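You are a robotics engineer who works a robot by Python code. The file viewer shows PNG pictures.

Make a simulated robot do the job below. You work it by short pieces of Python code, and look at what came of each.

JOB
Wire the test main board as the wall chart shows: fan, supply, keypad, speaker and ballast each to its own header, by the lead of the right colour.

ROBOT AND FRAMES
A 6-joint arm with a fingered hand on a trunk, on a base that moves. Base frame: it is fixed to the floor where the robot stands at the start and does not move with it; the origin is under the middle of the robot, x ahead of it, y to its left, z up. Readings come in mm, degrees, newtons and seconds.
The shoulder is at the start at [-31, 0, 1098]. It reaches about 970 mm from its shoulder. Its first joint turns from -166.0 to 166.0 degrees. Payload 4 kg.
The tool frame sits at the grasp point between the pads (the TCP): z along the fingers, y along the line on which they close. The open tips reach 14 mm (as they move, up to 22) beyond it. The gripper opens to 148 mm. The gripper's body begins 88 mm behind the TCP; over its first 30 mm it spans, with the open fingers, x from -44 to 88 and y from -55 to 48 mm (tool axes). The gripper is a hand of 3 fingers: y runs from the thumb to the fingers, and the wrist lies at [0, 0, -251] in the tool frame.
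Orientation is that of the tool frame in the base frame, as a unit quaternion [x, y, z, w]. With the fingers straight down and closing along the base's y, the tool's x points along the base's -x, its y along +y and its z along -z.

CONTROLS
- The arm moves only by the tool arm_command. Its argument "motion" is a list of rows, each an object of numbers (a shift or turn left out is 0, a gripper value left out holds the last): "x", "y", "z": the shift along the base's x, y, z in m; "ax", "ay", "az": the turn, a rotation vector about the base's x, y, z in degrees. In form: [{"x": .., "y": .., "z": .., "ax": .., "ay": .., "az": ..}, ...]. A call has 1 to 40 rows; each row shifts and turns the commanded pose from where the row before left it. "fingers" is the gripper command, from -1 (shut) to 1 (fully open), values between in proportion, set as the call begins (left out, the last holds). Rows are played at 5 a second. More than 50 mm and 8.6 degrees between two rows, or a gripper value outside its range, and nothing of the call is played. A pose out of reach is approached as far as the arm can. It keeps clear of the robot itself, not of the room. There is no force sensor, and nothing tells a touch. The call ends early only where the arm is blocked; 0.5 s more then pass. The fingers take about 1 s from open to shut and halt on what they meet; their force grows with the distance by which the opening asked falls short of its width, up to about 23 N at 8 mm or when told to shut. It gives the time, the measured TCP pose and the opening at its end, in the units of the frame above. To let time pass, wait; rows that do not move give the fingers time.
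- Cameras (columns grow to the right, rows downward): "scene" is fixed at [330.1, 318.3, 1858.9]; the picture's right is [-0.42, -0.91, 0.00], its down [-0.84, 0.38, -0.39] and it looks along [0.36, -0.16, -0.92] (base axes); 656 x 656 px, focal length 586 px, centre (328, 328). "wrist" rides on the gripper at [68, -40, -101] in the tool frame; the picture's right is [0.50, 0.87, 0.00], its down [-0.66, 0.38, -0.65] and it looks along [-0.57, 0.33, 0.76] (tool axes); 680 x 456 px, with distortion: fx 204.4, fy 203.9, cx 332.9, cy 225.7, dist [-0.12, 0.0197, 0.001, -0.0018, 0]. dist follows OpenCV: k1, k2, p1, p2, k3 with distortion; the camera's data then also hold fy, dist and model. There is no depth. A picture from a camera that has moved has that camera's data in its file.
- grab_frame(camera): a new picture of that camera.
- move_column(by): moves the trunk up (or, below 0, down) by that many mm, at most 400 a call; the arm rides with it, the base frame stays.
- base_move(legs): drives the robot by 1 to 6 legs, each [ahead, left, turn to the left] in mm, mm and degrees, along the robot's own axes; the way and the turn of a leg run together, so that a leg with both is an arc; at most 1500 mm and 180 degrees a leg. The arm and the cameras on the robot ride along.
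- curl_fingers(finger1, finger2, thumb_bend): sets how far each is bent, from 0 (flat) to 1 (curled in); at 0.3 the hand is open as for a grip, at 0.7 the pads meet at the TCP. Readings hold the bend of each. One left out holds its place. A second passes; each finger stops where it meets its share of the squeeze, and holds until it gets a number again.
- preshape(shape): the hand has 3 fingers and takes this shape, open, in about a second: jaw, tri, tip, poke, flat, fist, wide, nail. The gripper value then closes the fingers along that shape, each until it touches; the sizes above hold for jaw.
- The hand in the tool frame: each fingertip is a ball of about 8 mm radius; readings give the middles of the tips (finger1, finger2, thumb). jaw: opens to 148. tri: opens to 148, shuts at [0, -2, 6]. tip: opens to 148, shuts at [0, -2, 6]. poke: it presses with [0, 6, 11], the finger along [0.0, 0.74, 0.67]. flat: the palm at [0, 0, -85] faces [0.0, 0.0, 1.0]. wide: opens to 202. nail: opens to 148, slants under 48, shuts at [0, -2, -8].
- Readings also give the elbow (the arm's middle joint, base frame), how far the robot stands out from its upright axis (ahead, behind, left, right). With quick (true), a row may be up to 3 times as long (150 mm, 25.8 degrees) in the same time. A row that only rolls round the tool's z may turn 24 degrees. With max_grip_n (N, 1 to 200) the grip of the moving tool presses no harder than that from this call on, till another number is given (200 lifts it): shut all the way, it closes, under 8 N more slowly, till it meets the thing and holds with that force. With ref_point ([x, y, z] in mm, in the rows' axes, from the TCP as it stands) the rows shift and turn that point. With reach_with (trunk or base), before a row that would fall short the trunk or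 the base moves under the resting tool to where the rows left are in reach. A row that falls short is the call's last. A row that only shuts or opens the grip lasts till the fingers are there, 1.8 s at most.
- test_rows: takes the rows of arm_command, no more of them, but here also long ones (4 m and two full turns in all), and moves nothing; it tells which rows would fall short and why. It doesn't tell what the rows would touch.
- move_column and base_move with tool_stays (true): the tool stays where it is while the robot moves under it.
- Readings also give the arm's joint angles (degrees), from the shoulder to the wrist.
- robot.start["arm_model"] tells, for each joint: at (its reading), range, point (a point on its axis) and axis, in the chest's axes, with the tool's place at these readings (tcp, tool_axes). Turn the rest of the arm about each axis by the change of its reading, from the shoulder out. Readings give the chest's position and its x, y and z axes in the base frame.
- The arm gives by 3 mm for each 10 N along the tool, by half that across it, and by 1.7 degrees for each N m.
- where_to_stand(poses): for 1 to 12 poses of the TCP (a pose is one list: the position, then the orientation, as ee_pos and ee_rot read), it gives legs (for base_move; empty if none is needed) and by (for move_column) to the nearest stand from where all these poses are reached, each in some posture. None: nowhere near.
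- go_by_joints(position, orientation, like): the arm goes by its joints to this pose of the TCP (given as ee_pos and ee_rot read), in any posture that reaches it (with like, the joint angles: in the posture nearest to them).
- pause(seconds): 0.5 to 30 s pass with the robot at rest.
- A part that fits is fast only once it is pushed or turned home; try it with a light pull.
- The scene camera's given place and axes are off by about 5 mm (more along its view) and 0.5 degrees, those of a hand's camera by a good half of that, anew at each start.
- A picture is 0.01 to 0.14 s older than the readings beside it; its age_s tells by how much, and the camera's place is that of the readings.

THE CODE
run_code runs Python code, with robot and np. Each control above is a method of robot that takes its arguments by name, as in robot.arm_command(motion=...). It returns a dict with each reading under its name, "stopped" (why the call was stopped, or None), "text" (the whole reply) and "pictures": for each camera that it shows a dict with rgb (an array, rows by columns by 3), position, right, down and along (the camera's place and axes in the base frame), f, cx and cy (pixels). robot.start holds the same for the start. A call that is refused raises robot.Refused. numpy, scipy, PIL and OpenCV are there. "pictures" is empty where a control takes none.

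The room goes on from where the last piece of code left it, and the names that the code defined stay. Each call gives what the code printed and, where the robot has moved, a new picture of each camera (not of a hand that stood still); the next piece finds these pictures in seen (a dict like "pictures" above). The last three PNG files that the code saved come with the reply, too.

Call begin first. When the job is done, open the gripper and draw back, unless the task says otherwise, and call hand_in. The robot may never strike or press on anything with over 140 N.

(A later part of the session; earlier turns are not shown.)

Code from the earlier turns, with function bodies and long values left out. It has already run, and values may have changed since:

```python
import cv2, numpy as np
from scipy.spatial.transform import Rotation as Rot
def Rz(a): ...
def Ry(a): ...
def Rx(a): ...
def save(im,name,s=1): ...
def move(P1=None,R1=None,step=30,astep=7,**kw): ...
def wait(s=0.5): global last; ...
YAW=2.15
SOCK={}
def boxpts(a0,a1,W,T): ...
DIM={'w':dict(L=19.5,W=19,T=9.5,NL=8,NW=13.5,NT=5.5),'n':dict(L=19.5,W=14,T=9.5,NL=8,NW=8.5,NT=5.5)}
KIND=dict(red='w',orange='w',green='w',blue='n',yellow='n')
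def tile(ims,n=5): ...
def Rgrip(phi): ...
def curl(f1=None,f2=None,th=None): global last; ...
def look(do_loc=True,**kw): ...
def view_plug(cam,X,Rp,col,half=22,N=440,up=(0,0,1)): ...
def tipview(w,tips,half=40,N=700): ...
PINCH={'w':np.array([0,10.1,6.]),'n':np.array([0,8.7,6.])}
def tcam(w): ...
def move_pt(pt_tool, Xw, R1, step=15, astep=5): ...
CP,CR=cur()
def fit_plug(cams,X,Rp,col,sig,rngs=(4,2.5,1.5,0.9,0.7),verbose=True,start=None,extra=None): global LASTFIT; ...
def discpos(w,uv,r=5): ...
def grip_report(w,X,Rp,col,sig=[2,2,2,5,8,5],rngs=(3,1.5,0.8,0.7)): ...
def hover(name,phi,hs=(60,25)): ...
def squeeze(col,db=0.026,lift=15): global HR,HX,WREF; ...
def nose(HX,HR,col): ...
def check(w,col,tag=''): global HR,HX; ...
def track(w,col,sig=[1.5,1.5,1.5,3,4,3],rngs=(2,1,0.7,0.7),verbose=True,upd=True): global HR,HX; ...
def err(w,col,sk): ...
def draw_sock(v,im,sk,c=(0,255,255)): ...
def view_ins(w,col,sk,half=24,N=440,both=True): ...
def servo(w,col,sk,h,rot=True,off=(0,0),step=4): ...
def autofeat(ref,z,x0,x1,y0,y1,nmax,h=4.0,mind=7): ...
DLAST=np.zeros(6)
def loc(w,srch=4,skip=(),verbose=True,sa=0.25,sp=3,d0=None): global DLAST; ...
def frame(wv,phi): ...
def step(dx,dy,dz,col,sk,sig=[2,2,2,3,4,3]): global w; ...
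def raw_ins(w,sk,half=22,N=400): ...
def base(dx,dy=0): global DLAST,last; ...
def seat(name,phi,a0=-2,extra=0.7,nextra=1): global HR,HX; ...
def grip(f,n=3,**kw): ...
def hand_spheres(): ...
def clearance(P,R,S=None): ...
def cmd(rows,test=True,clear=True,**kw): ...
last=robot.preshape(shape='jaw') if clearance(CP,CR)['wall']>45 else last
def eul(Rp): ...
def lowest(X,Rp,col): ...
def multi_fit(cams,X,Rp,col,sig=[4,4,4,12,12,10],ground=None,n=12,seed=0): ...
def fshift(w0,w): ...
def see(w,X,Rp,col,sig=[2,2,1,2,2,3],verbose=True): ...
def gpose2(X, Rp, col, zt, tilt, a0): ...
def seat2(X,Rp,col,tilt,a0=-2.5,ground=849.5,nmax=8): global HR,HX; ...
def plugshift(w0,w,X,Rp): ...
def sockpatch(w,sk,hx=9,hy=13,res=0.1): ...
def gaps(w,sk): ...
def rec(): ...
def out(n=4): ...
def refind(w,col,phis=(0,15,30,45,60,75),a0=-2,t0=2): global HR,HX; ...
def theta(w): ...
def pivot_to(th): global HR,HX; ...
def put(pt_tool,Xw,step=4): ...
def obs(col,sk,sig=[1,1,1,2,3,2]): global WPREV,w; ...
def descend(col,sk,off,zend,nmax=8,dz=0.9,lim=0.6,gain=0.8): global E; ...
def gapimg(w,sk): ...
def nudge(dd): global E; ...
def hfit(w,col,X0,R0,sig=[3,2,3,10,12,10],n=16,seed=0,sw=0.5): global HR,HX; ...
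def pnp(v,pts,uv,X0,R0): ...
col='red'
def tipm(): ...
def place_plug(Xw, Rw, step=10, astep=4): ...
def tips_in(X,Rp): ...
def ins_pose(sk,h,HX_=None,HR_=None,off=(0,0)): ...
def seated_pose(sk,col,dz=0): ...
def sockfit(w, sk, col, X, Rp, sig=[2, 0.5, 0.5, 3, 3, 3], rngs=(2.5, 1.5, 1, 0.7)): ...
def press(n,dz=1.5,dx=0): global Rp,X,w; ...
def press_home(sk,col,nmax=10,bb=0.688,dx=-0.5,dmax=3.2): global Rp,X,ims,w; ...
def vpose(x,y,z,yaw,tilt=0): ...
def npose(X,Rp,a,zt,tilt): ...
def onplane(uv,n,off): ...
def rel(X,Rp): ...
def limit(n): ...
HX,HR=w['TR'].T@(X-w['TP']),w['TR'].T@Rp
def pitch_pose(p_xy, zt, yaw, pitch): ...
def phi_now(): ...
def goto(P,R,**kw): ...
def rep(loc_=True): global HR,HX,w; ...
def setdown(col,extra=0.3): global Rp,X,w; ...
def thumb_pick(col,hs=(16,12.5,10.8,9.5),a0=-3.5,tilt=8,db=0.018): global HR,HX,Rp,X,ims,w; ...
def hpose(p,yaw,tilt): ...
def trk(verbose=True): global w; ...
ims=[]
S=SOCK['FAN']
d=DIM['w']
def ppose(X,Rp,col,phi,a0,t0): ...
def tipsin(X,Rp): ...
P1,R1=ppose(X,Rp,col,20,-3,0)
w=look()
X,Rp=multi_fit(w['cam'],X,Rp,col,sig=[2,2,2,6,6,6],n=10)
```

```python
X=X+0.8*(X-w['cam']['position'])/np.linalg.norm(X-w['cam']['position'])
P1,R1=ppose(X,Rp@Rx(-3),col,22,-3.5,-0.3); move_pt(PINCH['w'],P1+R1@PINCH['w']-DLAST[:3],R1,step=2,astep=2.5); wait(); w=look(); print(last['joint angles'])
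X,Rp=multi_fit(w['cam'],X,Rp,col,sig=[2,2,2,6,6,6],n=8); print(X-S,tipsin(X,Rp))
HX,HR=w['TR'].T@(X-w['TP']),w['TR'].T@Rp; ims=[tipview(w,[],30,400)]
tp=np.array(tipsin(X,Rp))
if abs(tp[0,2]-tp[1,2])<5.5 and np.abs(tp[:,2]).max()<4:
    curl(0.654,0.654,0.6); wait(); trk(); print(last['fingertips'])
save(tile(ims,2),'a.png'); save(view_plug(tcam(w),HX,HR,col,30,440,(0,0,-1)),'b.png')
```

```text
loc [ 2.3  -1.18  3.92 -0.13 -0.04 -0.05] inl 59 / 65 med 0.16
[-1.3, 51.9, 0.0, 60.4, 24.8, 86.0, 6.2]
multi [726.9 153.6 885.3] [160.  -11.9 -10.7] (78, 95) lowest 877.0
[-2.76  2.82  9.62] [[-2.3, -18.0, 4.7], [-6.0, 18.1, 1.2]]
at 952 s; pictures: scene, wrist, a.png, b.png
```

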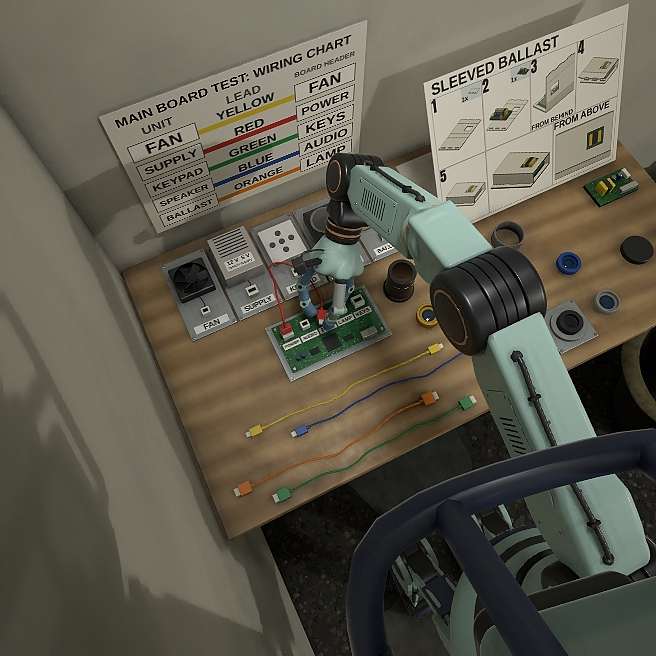

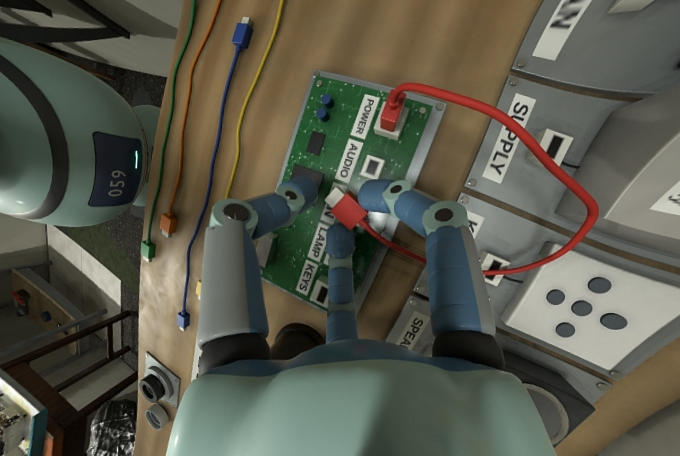

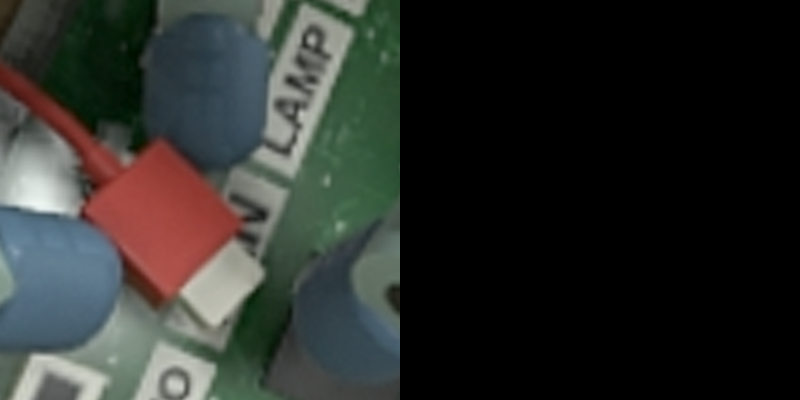

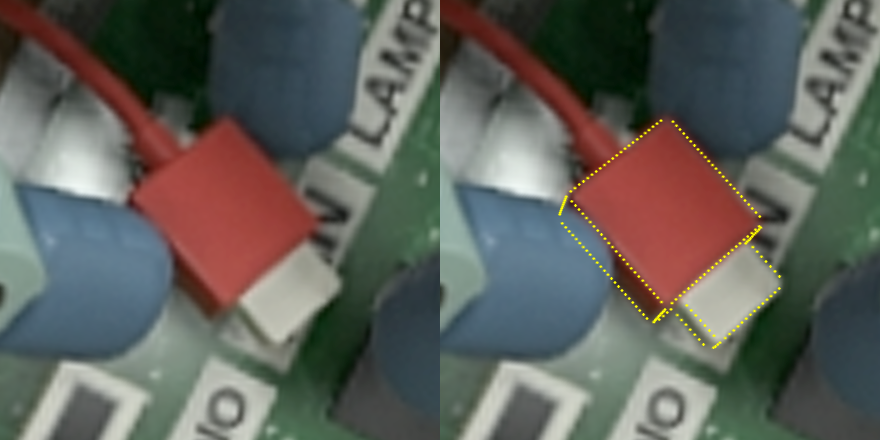

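```python
X=X+0.8*(X-w['cam']['position'])/np.linalg.norm(X-w['cam']['position']); DLAST=np.array([1.3,-1.2,0.5,0,0,0])
P1,R1=ppose(X,Rp@Rx(3),col,14,-3.5,0); move_pt(PINCH['w'],P1+R1@PINCH['w']-DLAST[:3],R1,step=2,astep=2.5); wait(); w=look(); print(last['joint angles'])
X,Rp=multi_fit(w['cam'],X,Rp,col,sig=[2,2,2,6,6,6],n=8); print(X-S,tipsin(X,Rp))
HX,HR=w['TR'].T@(X-w['TP']),w['TR'].T@Rp; ims=[tipview(w,[],30,400)]
tp=np.array(tipsin(X,Rp))
if abs(tp[0,2]-tp[1,2])<5.5 and np.abs(tp[:,2]).max()<4:
    curl(0.654,0.654,0.6); wait(); trk(); print(last['fingertips'])
save(tile(ims,2),'a.png'); save(view_plug(tcam(w),HX,HR,col,30,440,(0,0,-1)),'b.png')
```

```text
loc [ 2.25 -0.97  0.58 -0.14 -0.01 -0.18] inl 54 / 63 med 0.18
[-4.8, 47.9, 0.0, 65.5, 17.3, 78.7, 18.9]
multi [722.8 155.3 884.3] [160.2 -10.7  -4.9] (95, 111) lowest 876.9
[-6.84  4.52  8.55] [[-8.2, -17.0, 1.9], [-4.1, 19.6, 1.4]]
  X [-0.3  1.  10.7] phi 18.1 w [-1.   -0.01 -0.04] inl 61 / 73 tips [[-7.7, -14.8, 2.7], [-7.3, 16.2, 0.7]]
[[14.6, 7.6, 6.3], [-16.4, 7.6, 7.1], [0.5, -25.9, 6.1]]
at 956 s; pictures: scene, wrist, a.png, b.png
```

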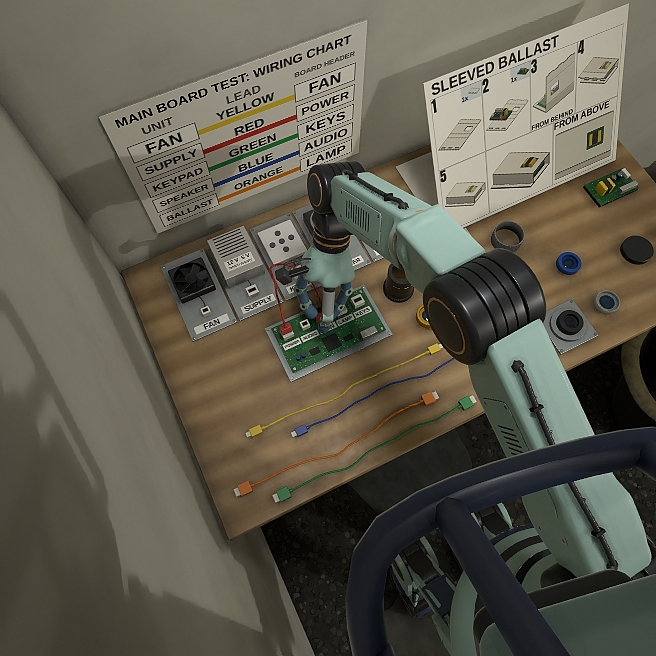

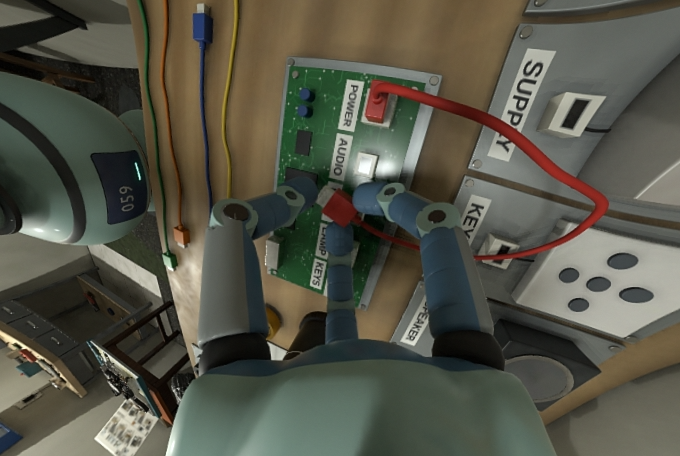

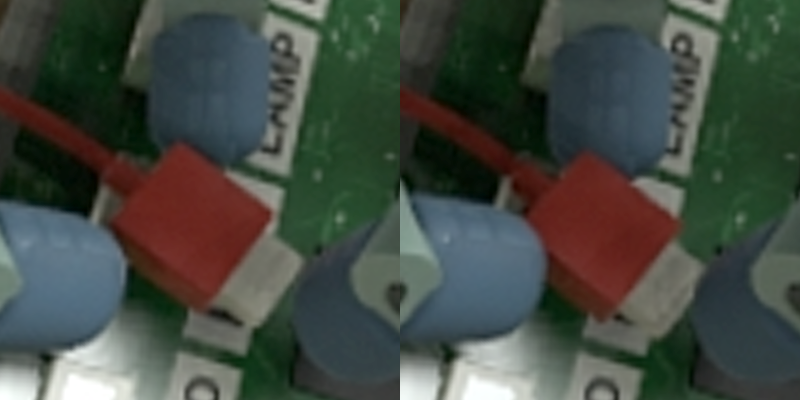

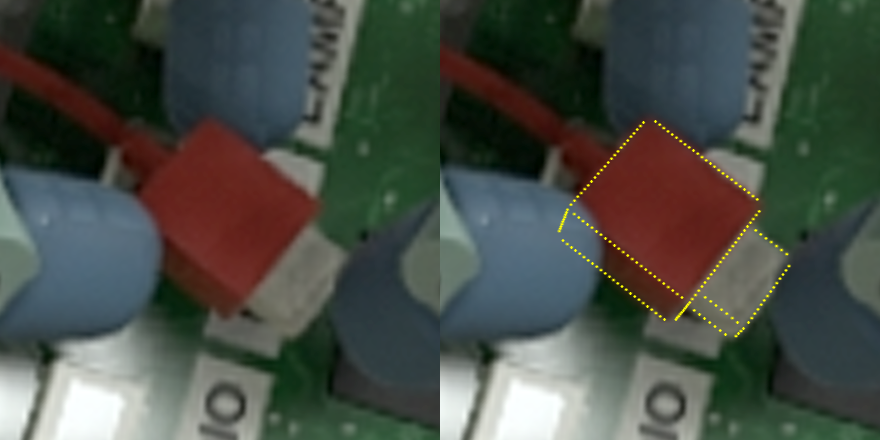

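```python
ims=[]
move(CP+[0,0,18],step=5); curl(th=0.52); wait(); trk()
def corner(): return HX+HR@[17.7,0,2.85]
def at(pt): return w['TP']+w['TR']@pt
Rw=Rz(182.15)@Ry(33); R1=Rw@HR.T
move_pt(corner(),S+[6.5+4,0,14]-DLAST[:3],R1,step=6,astep=3); wait(); trk(); print(at(corner())-S,eul(w['TR']@HR),at(np.array(last['fingertips'][2]))-S)
put(corner(),S+[6.5+3,0,3]); trk(); print(at(corner())-S,eul(w['TR']@HR),at(np.array(last['fingertips'][2]))-S)
save(tile(ims,3),'a.png'); save(view_plug(w['cam'],at(HX),w['TR']@HR,col,35,500),'b.png')
```

```text
X [-0.8  0.7  9. ] phi 18.6 w [-1.    0.03 -0.04] inl 73 / 85 tips [[-9.1, -15.6, 1.7], [-7.7, 15.9, 0.4]]
  X [-0.4  0.5  8.5] phi 17.7 w [-1.    0.04 -0.02] inl 86 / 93 tips [[-9.1, -15.3, 1.1], [-8.4, 15.7, 0.9]]
[10.14  1.07 12.9 ] [-177.9   32.2   -0.8] [-14.84   1.72  11.96]
off by [ 3.  -3.1  0.8 -0.2 -0.  -0.1]
  X [-0.5  0.5  8.5] phi 18.6 w [-1.    0.03 -0.03] inl 86 / 94 tips [[-9.0, -15.4, 1.1], [-8.6, 15.6, 0.7]]
[ 9.4  -0.67  3.43] [-178.3   33.    -0.6] [-15.69  -0.06   2.79]
at 964 s; pictures: scene, wrist, a.png, b.png
```

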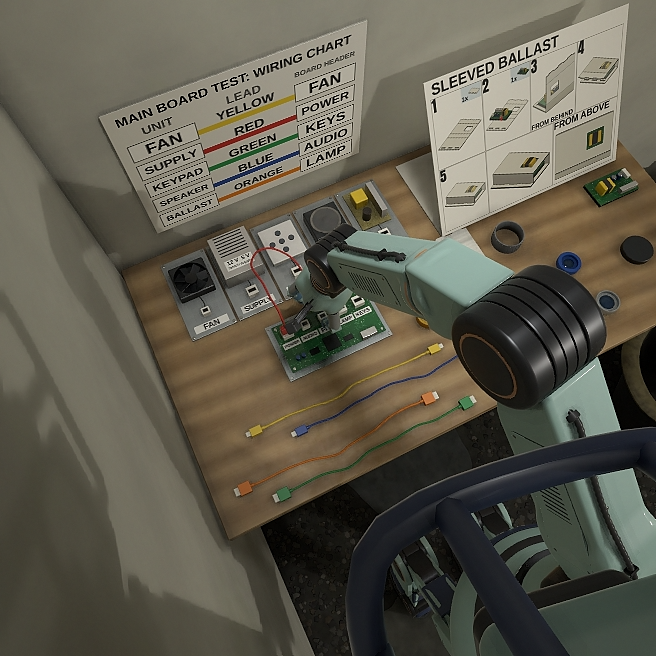

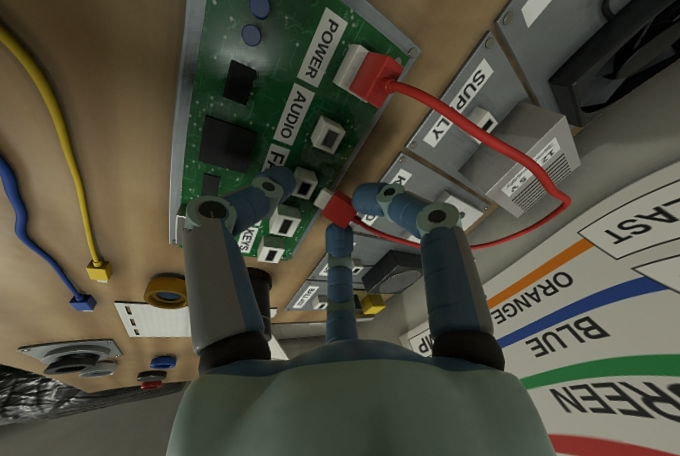

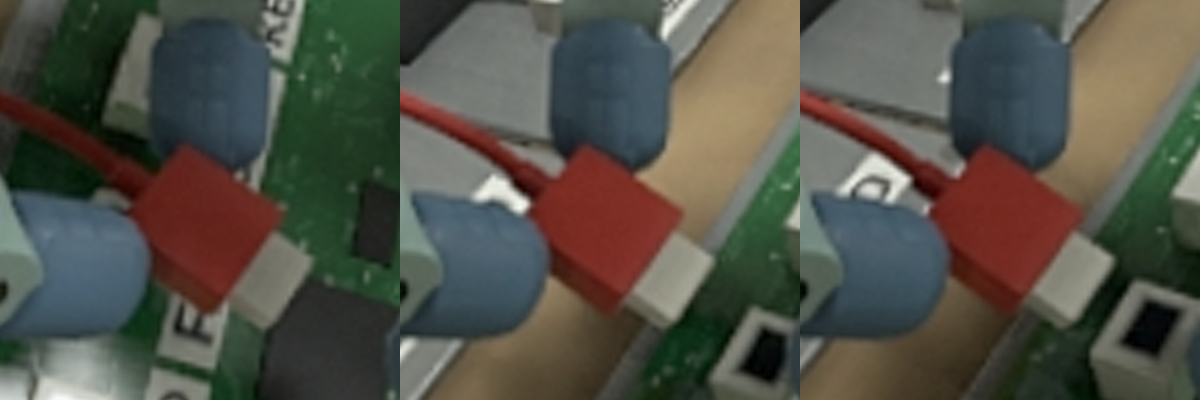

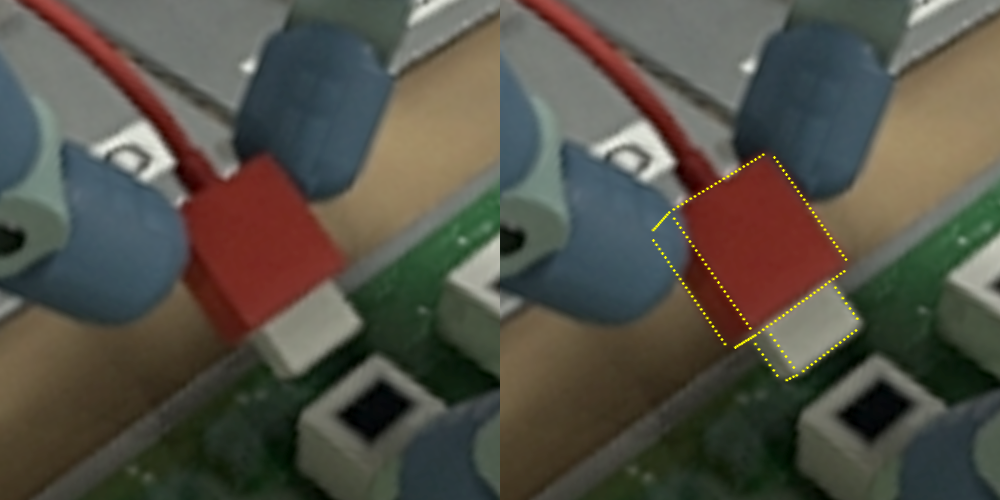

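```python
def pitch_w(): return np.degrees(np.arcsin(-(w['TR']@HR)[2,0]))
def predict(dp):
    global HX,HR
    m=tipm(); Q=Rot.from_rotvec(HR[:,1]*dp,degrees=True).as_matrix(); HX=m+Q@(HX-m); HR=Q@HR
def arc(C,p_end,dp=9,pre=1.0):
    # C: true point on the wall where the nose's top corner stays
    global w
    for i in range(10):
        p=pitch_w()
        if p>p_end-2: break
        step=min(dp,p_end-p); r=at(tipm())-at(corner()); Q=Rot.from_rotvec((w['TR']@HR)[:,1]*step,degrees=True).as_matrix()
        ahead=(w['TR']@HR)[:,0]*[1,1,0]; ahead/=np.linalg.norm(ahead)
        tgt=C+Q@r+pre*ahead; mv=tgt-at(tipm())
        move(CP+mv,step=2); wait(); predict(step*0.8); trk(False); tp=(np.array(w['tips'][:2])-HX)@HR
        print('pitch %.1f phi %.1f'%(pitch_w(),phi_now()),'corner',(at(corner())-C).round(1),'tips',tp.round(1).tolist(),LASTFIT['inl'],w['d'][:3].round(1))
        if np.abs(tp[:,2]).max()>4.2 or tp[:,0].min()<-10 or LASTFIT['inl']<35: print('stop'); break
ims=[]
C=S+Rz(YAW)@[6.5,0,-3.6]
put(corner(),C+[1.2,0,0],step=2); trk(); print(at(corner())-C)
arc(C,50)
save(tile(ims,3),'a.png'); save(view_plug(w['cam'],at(HX),w['TR']@HR,col,35,500),'b.png')
```

```text
off by [ 1.9 -3.6  1.  -0.2  0.1 -0.2]
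  X [ 1.2  1.3 10.6] phi 15.2 w [-1.   -0.01 -0.05] inl 98 / 102 tips [[-8.7, -16.1, 2.7], [-8.6, 16.1, 1.4]]
[ 1.6   2.7  -1.03]
pitch 41.2 phi 26.8 corner [-0.8 -2.1 -1.2] tips [[-8.5, -15.6, 2.0], [-7.7, 15.6, 2.5]] 72 [ 1.7 -1.4 -1.3]
pitch 52.3 phi 38.0 corner [-1.1  0.   0.3] tips [[-8.5, -15.6, 1.8], [-7.8, 15.6, 2.6]] 76 [ 0.8 -1.4 -0.3]
at 969 s; pictures: scene, wrist, a.png, b.png
```

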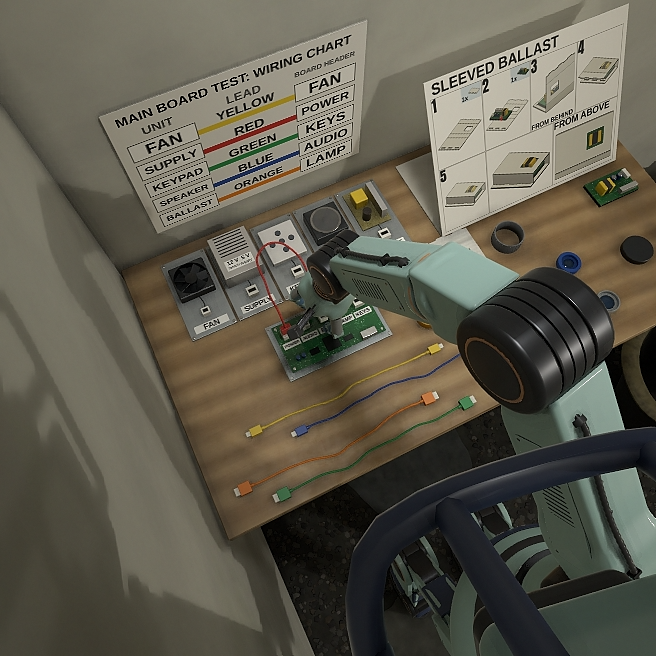

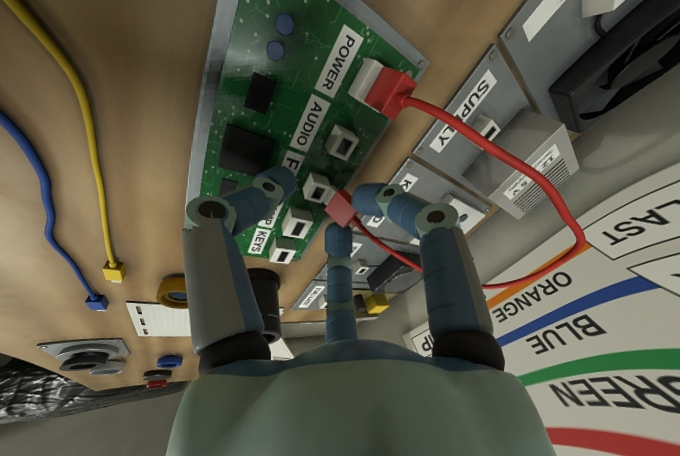

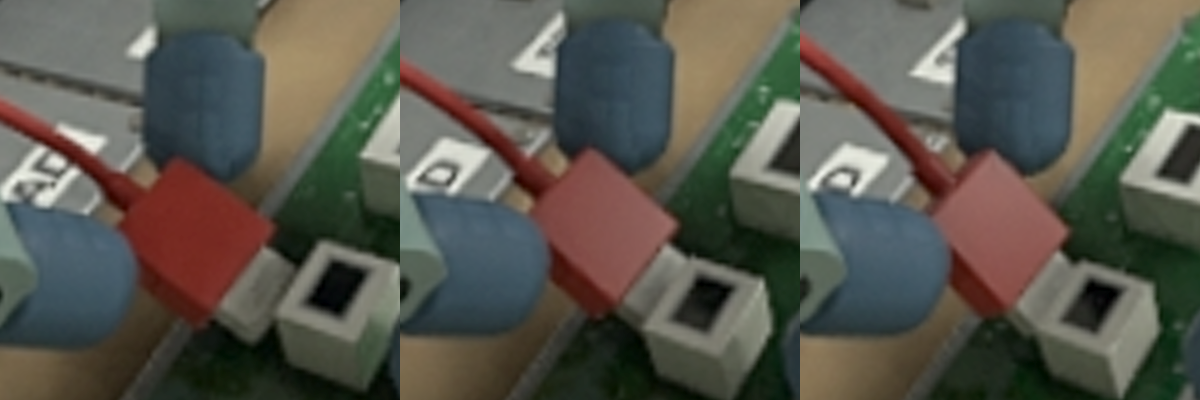

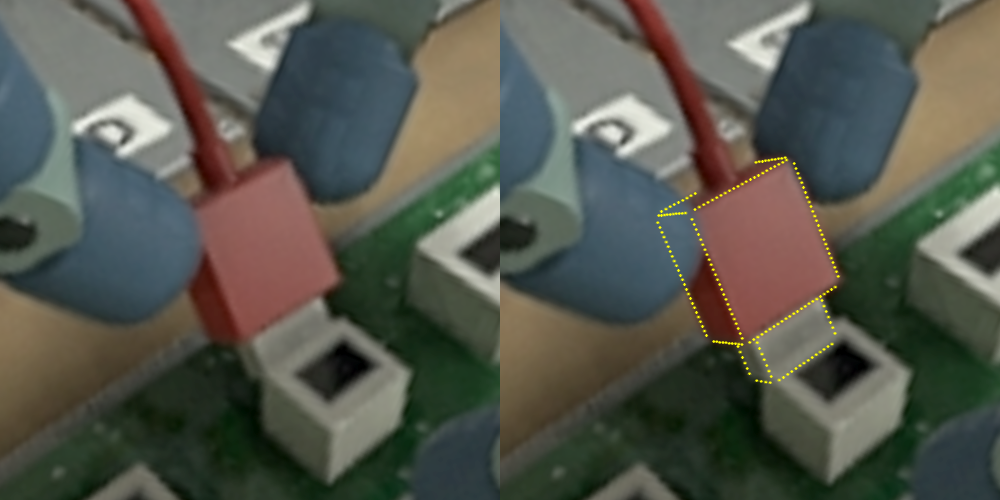

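```python
ims=[]
arc(C,81,dp=10,pre=0.5)
save(tile(ims,3),'a.png'); save(view_plug(w['cam'],at(HX),w['TR']@HR,col,35,500),'b.png')
```

```text
pitch 61.5 phi 47.3 corner [-0.9 -0.7 -1. ] tips [[-8.4, -15.5, 2.6], [-7.7, 15.7, 2.9]] 85 [ 0.2 -2.1 -1.4]
pitch 69.1 phi 54.8 corner [-1.1  0.   1. ] tips [[-8.6, -15.8, 3.2], [-7.7, 15.4, 3.6]] 80 [ 0.1 -1.7 -0.3]
pitch 76.0 phi 61.7 corner [-0.7 -0.4 -1.1] tips [[-9.1, -15.8, 3.7], [-8.0, 15.4, 3.9]] 86 [ 1.  -1.9 -1.3]
pitch 80.2 phi 65.9 corner [-0.8 -0.7 -0.8] tips [[-9.2, -15.8, 3.9], [-8.0, 15.4, 4.1]] 82 [ 0.9 -2.4 -2. ]
at 975 s; pictures: scene, wrist, a.png, b.png
```

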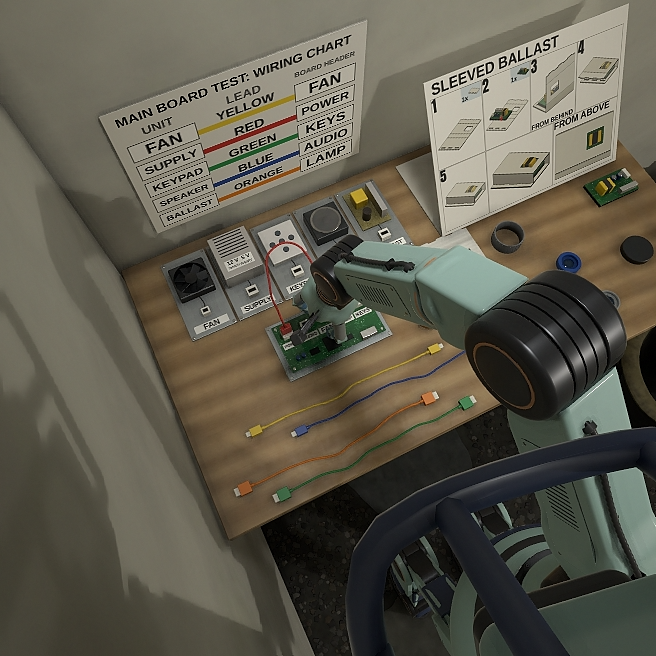

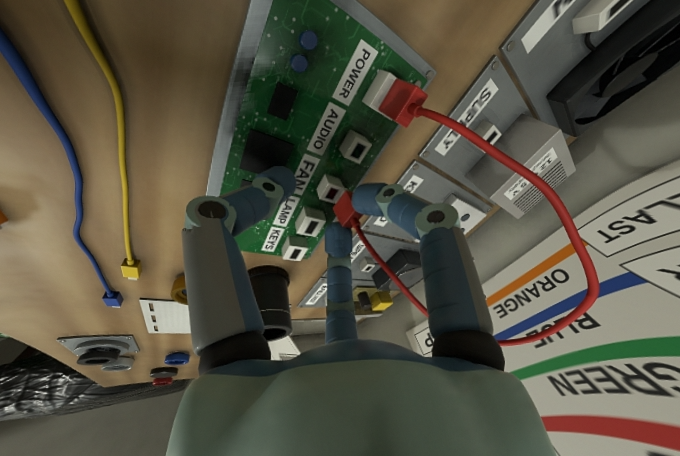

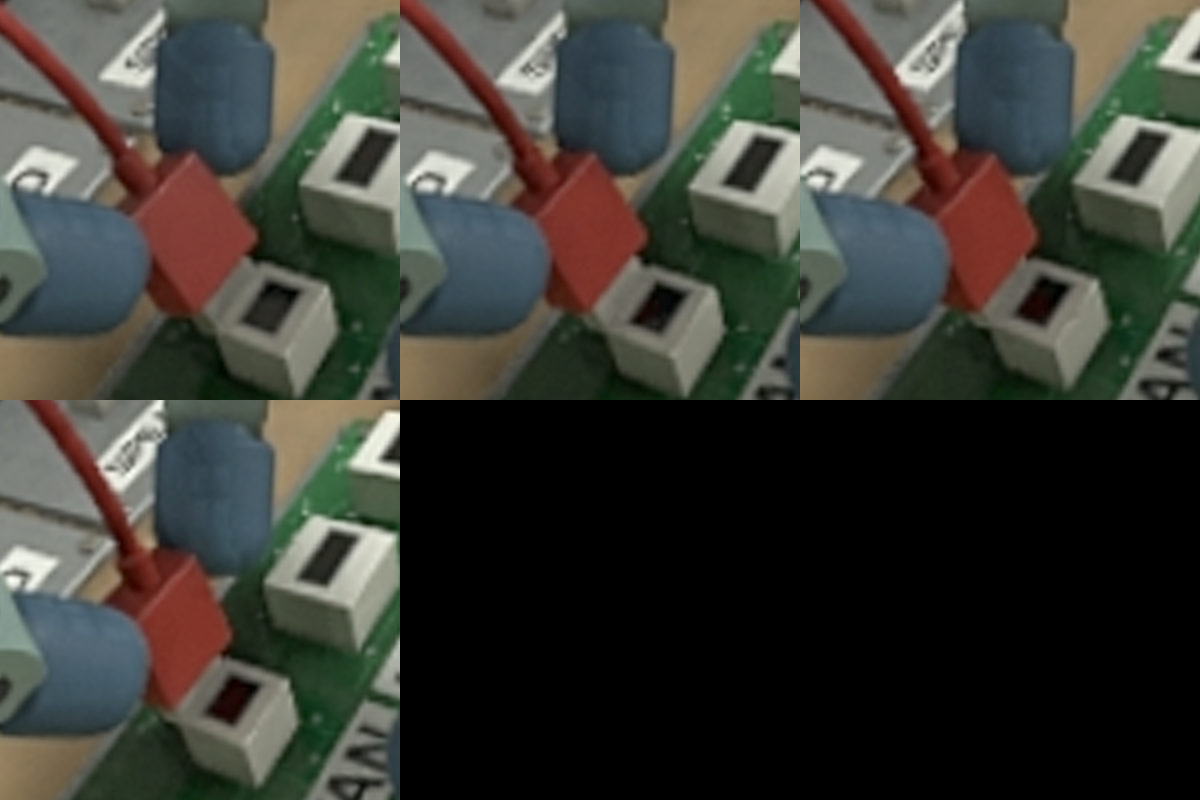

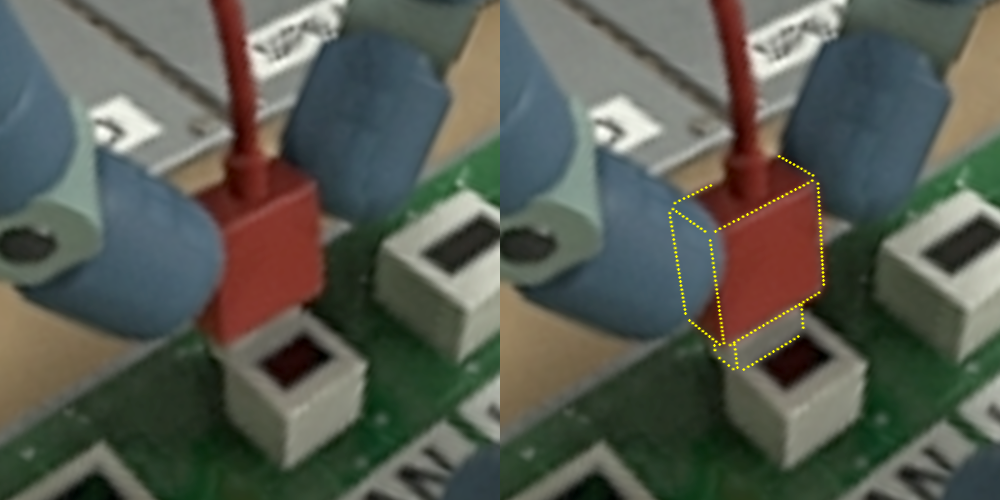

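```python
ims=[]; sk='uSUPPLY'
move(CP+[3,0,2],step=2); move(CP+[0,0,22],step=6); curl(th=0.6); wait(); trk()
tilt=-(90-phi_now())
goto(*hpose([690,160,940],182,-15),step=10,astep=3); wait(); trk()
goto(*hpose([685,290,950],182,-15),step=12,astep=3); wait(); trk()
save(tile(ims,3),'a.png'); save(w,'b.png',2)
```

```text
X [ 0.8  6.7 15.5] phi 56.5 w [-1.    0.03 -0.05] inl 93 / 101 tips [[-9.6, -15.9, 2.8], [-8.9, 15.0, 3.1]]
  X [ 0.9  6.5 15.3] phi 55.2 w [-1.    0.03 -0.04] inl 83 / 98 tips [[-9.3, -15.9, 2.7], [-8.9, 15.0, 3.1]]
  X [ 0.6  6.7 16. ] phi 53.6 w [-1.    0.02 -0.03] inl 87 / 102 tips [[-9.6, -16.3, 3.6], [-7.8, 15.8, 4.6]]
at 985 s; pictures: scene, wrist, a.png, b.png
```

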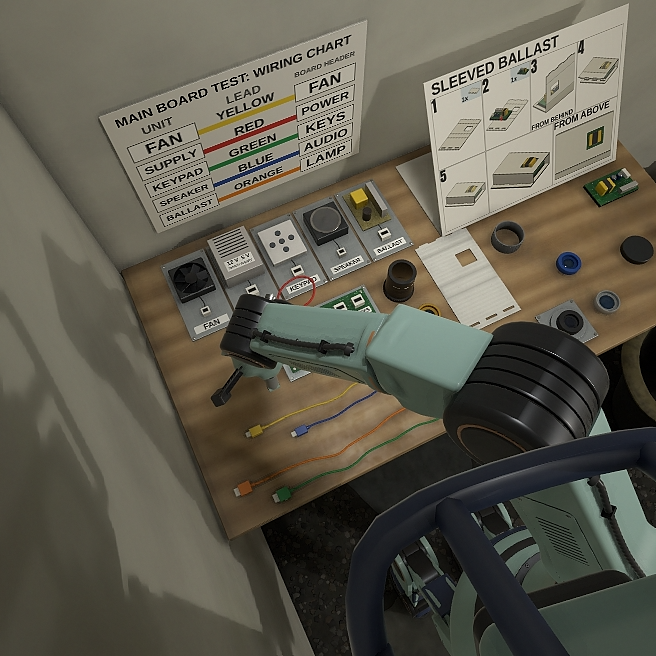

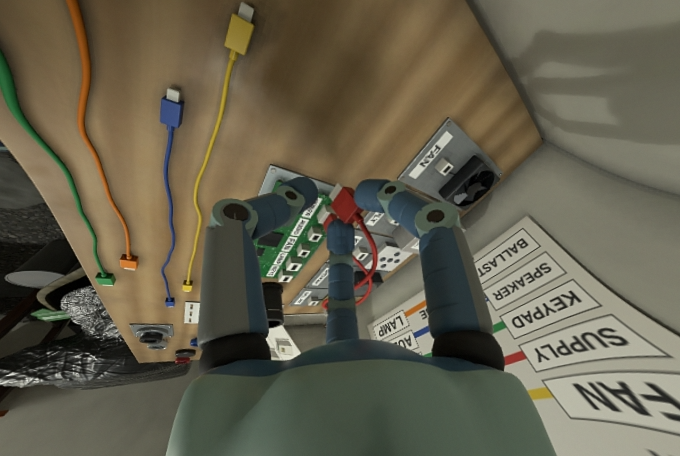

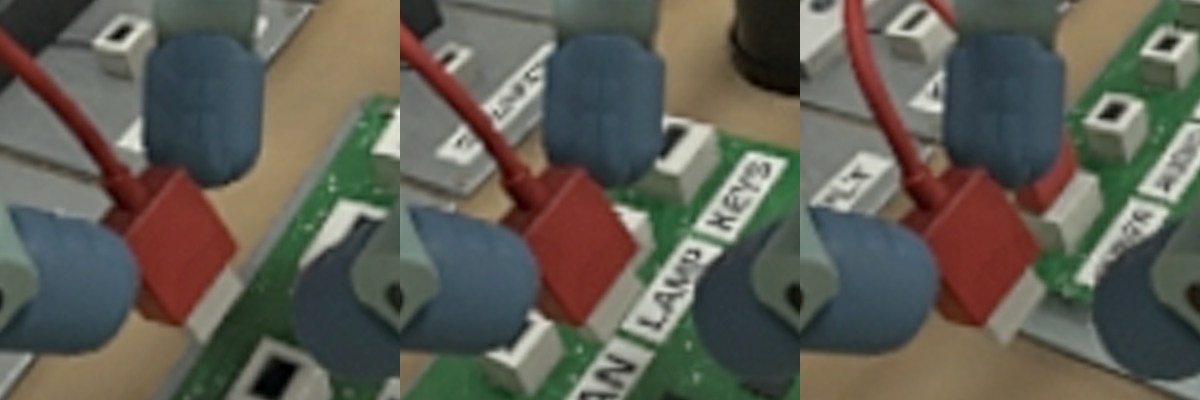

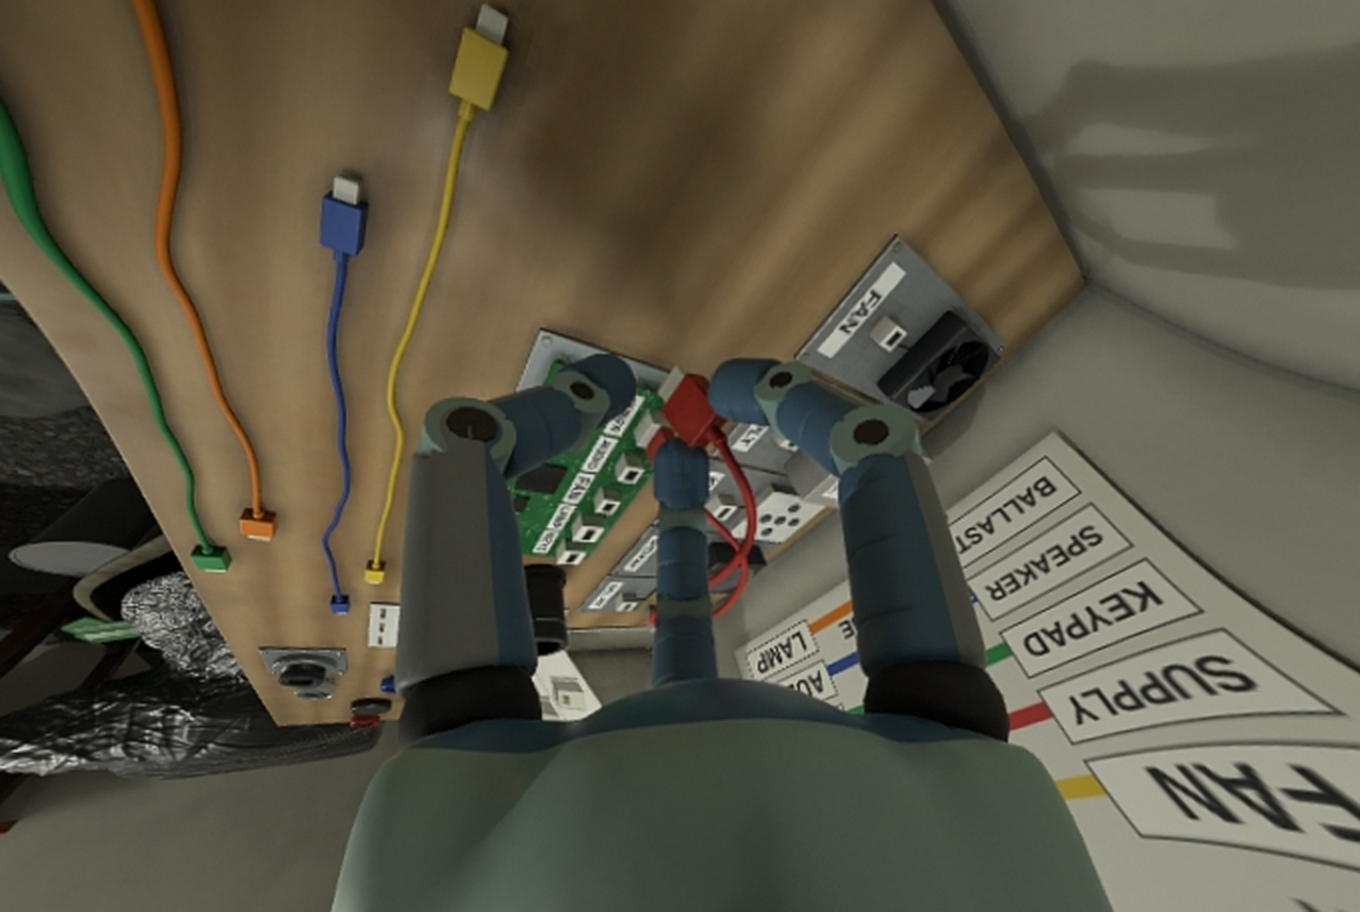

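```python
ims=[]
goto(*hpose([770,300,940],182,-25),step=10,astep=3); wait(); trk()
P1,R1=ins_pose(sk,30,off=(-8,12)); goto(P1,R1,step=8,astep=3); wait(); trk(); print(last['joint angles'],w['d'],w['nf'])
save(tile(ims,2),'a.png'); save(w,'b.png',2)
```

```text
X [ 0.7  6.5 16. ] phi 50.6 w [-1. -0. -0.] inl 78 / 90 tips [[-8.9, -16.5, 3.8], [-8.2, 15.6, 4.9]]
off by [ 2.5 -4.  -0.8  0.2  0.  -0.2]
  X [ 0.3  5.8 16.6] phi 52.8 w [-1.   -0.01 -0.03] inl 81 / 97 tips [[-10.2, -16.7, 3.7], [-9.1, 15.4, 4.1]]
[-24.6, 33.8, 0.0, 96.9, -79.1, 17.3, 94.6] [ 1.35 -2.12 -1.86  0.28 -0.06 -0.08] 40
at 995 s; pictures: scene, wrist, a.png, b.png
```

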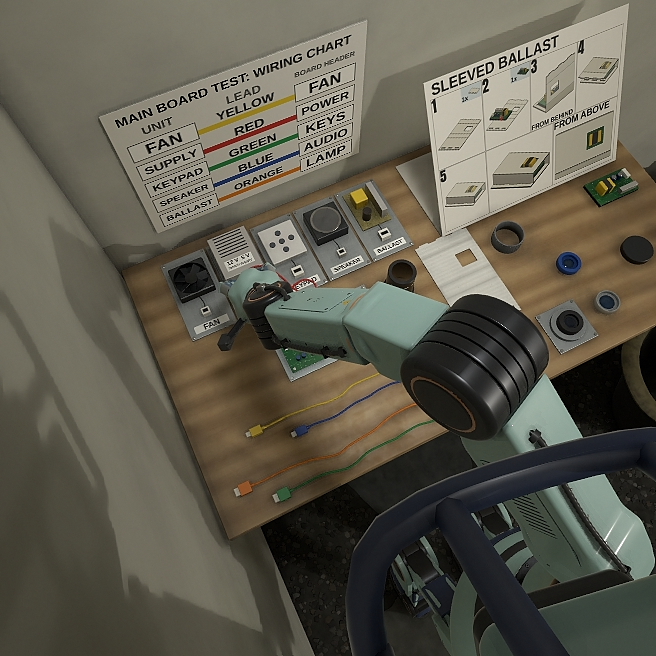

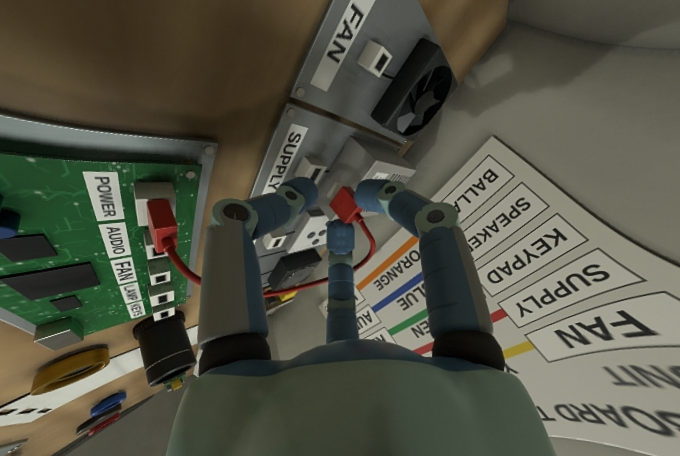

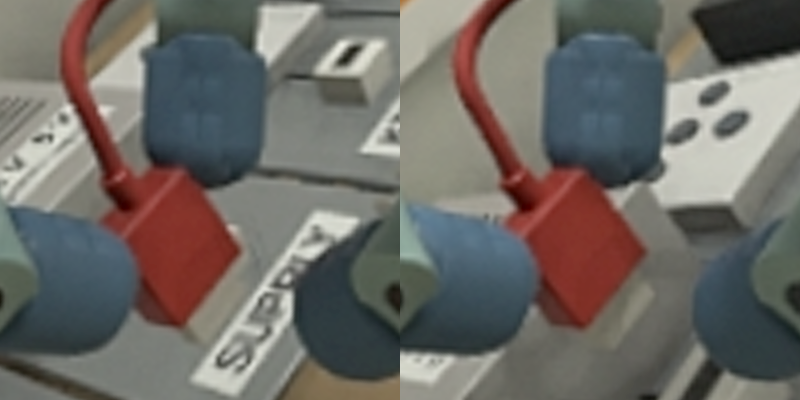

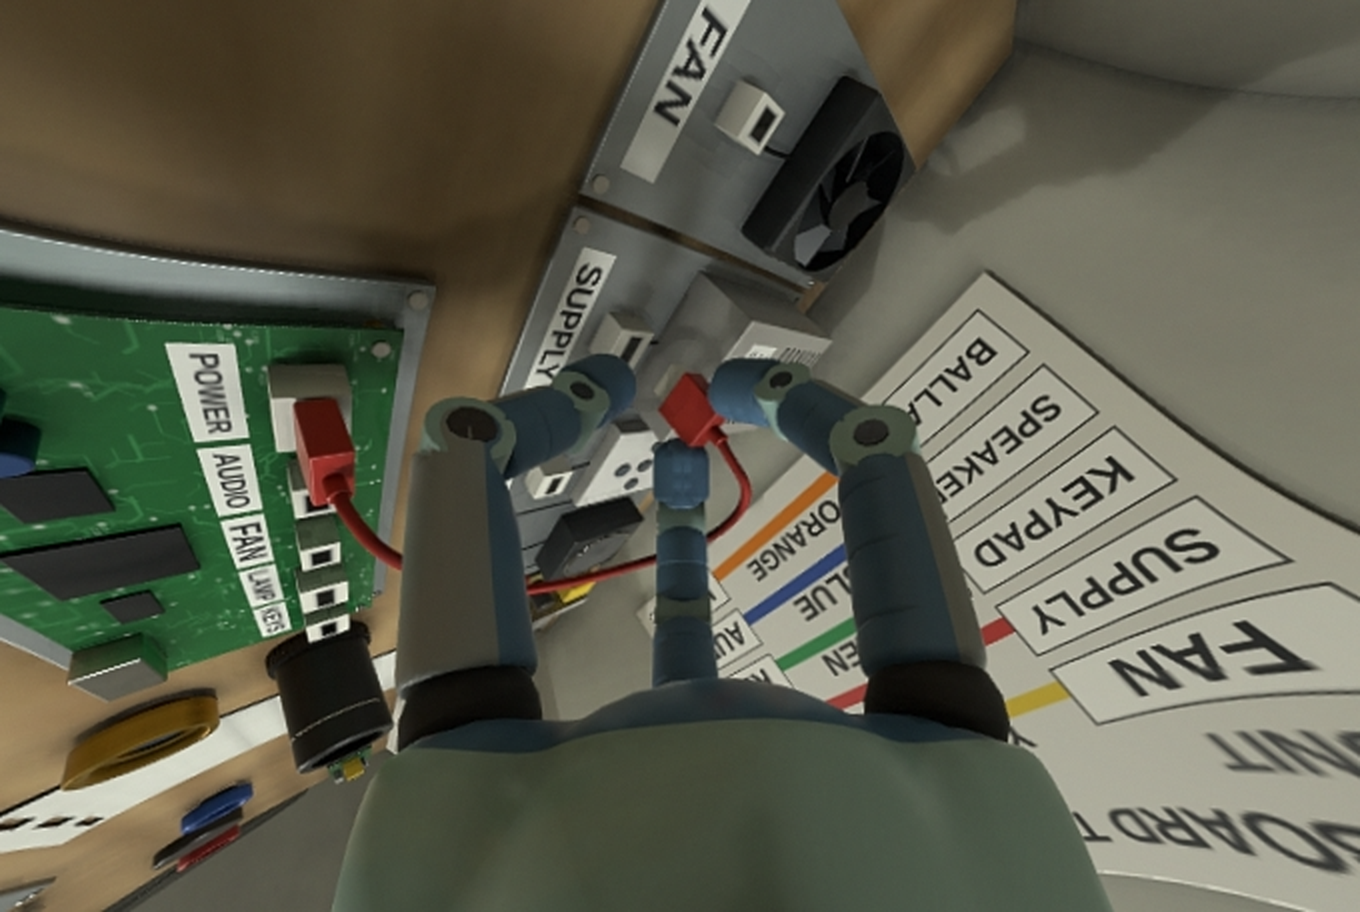

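```python
ims=[];raws=[];G=[]
def E0():
    n=at(nose(HX,HR,col)); o=w['cam']['position']; s=(SOCK[sk][2]-o[2])/(n[2]-o[2]); return (Rz(-YAW)@(o+s*(n-o)-SOCK[sk]))[:2]
servo(w,col,sk,12,step=5,off=(-0.4,0.4)); E,a,tp=obs(col,sk); print(E,a,tp.round(1).tolist(),w['d'],LASTFIT['inl']); rec()
servo(w,col,sk,6,off=(-0.4,0.4)); E,a,tp=obs(col,sk); print(E,a,tp.round(1).tolist(),w['d'],LASTFIT['inl']); rec()
servo(w,col,sk,3.5,off=(-0.4,0.4),rot=False); E,a,tp=obs(col,sk); print(E,a,tp.round(1).tolist(),w['d'],LASTFIT['inl'],last['joint angles']); rec()
out(3)
```

```text
[-1.75  0.42 12.08] [-0.08  3.26 -0.45] [[-10.2, -16.5, 3.8], [-9.1, 15.6, 3.9]] [ 1.66 -2.25 -1.67  0.24 -0.34 -0.05] 88
[-2.51  0.07  6.07] [0.33 3.5  0.16] [[-10.1, -16.6, 4.0], [-9.2, 15.5, 4.1]] [ 1.01 -2.77 -1.31  0.23 -0.04  0.01] 91
[-1.27  0.43  3.28] [ 0.32  4.89 -0.07] [[-10.0, -16.5, 4.1], [-9.2, 15.6, 4.0]] [ 0.83 -2.8  -1.54  0.22 -0.07  0.01] 105 [-22.6, 36.3, 0.0, 97.4, -95.7, 14.3, 108.7]
at 1009 s; pictures: scene, wrist, a.png
```

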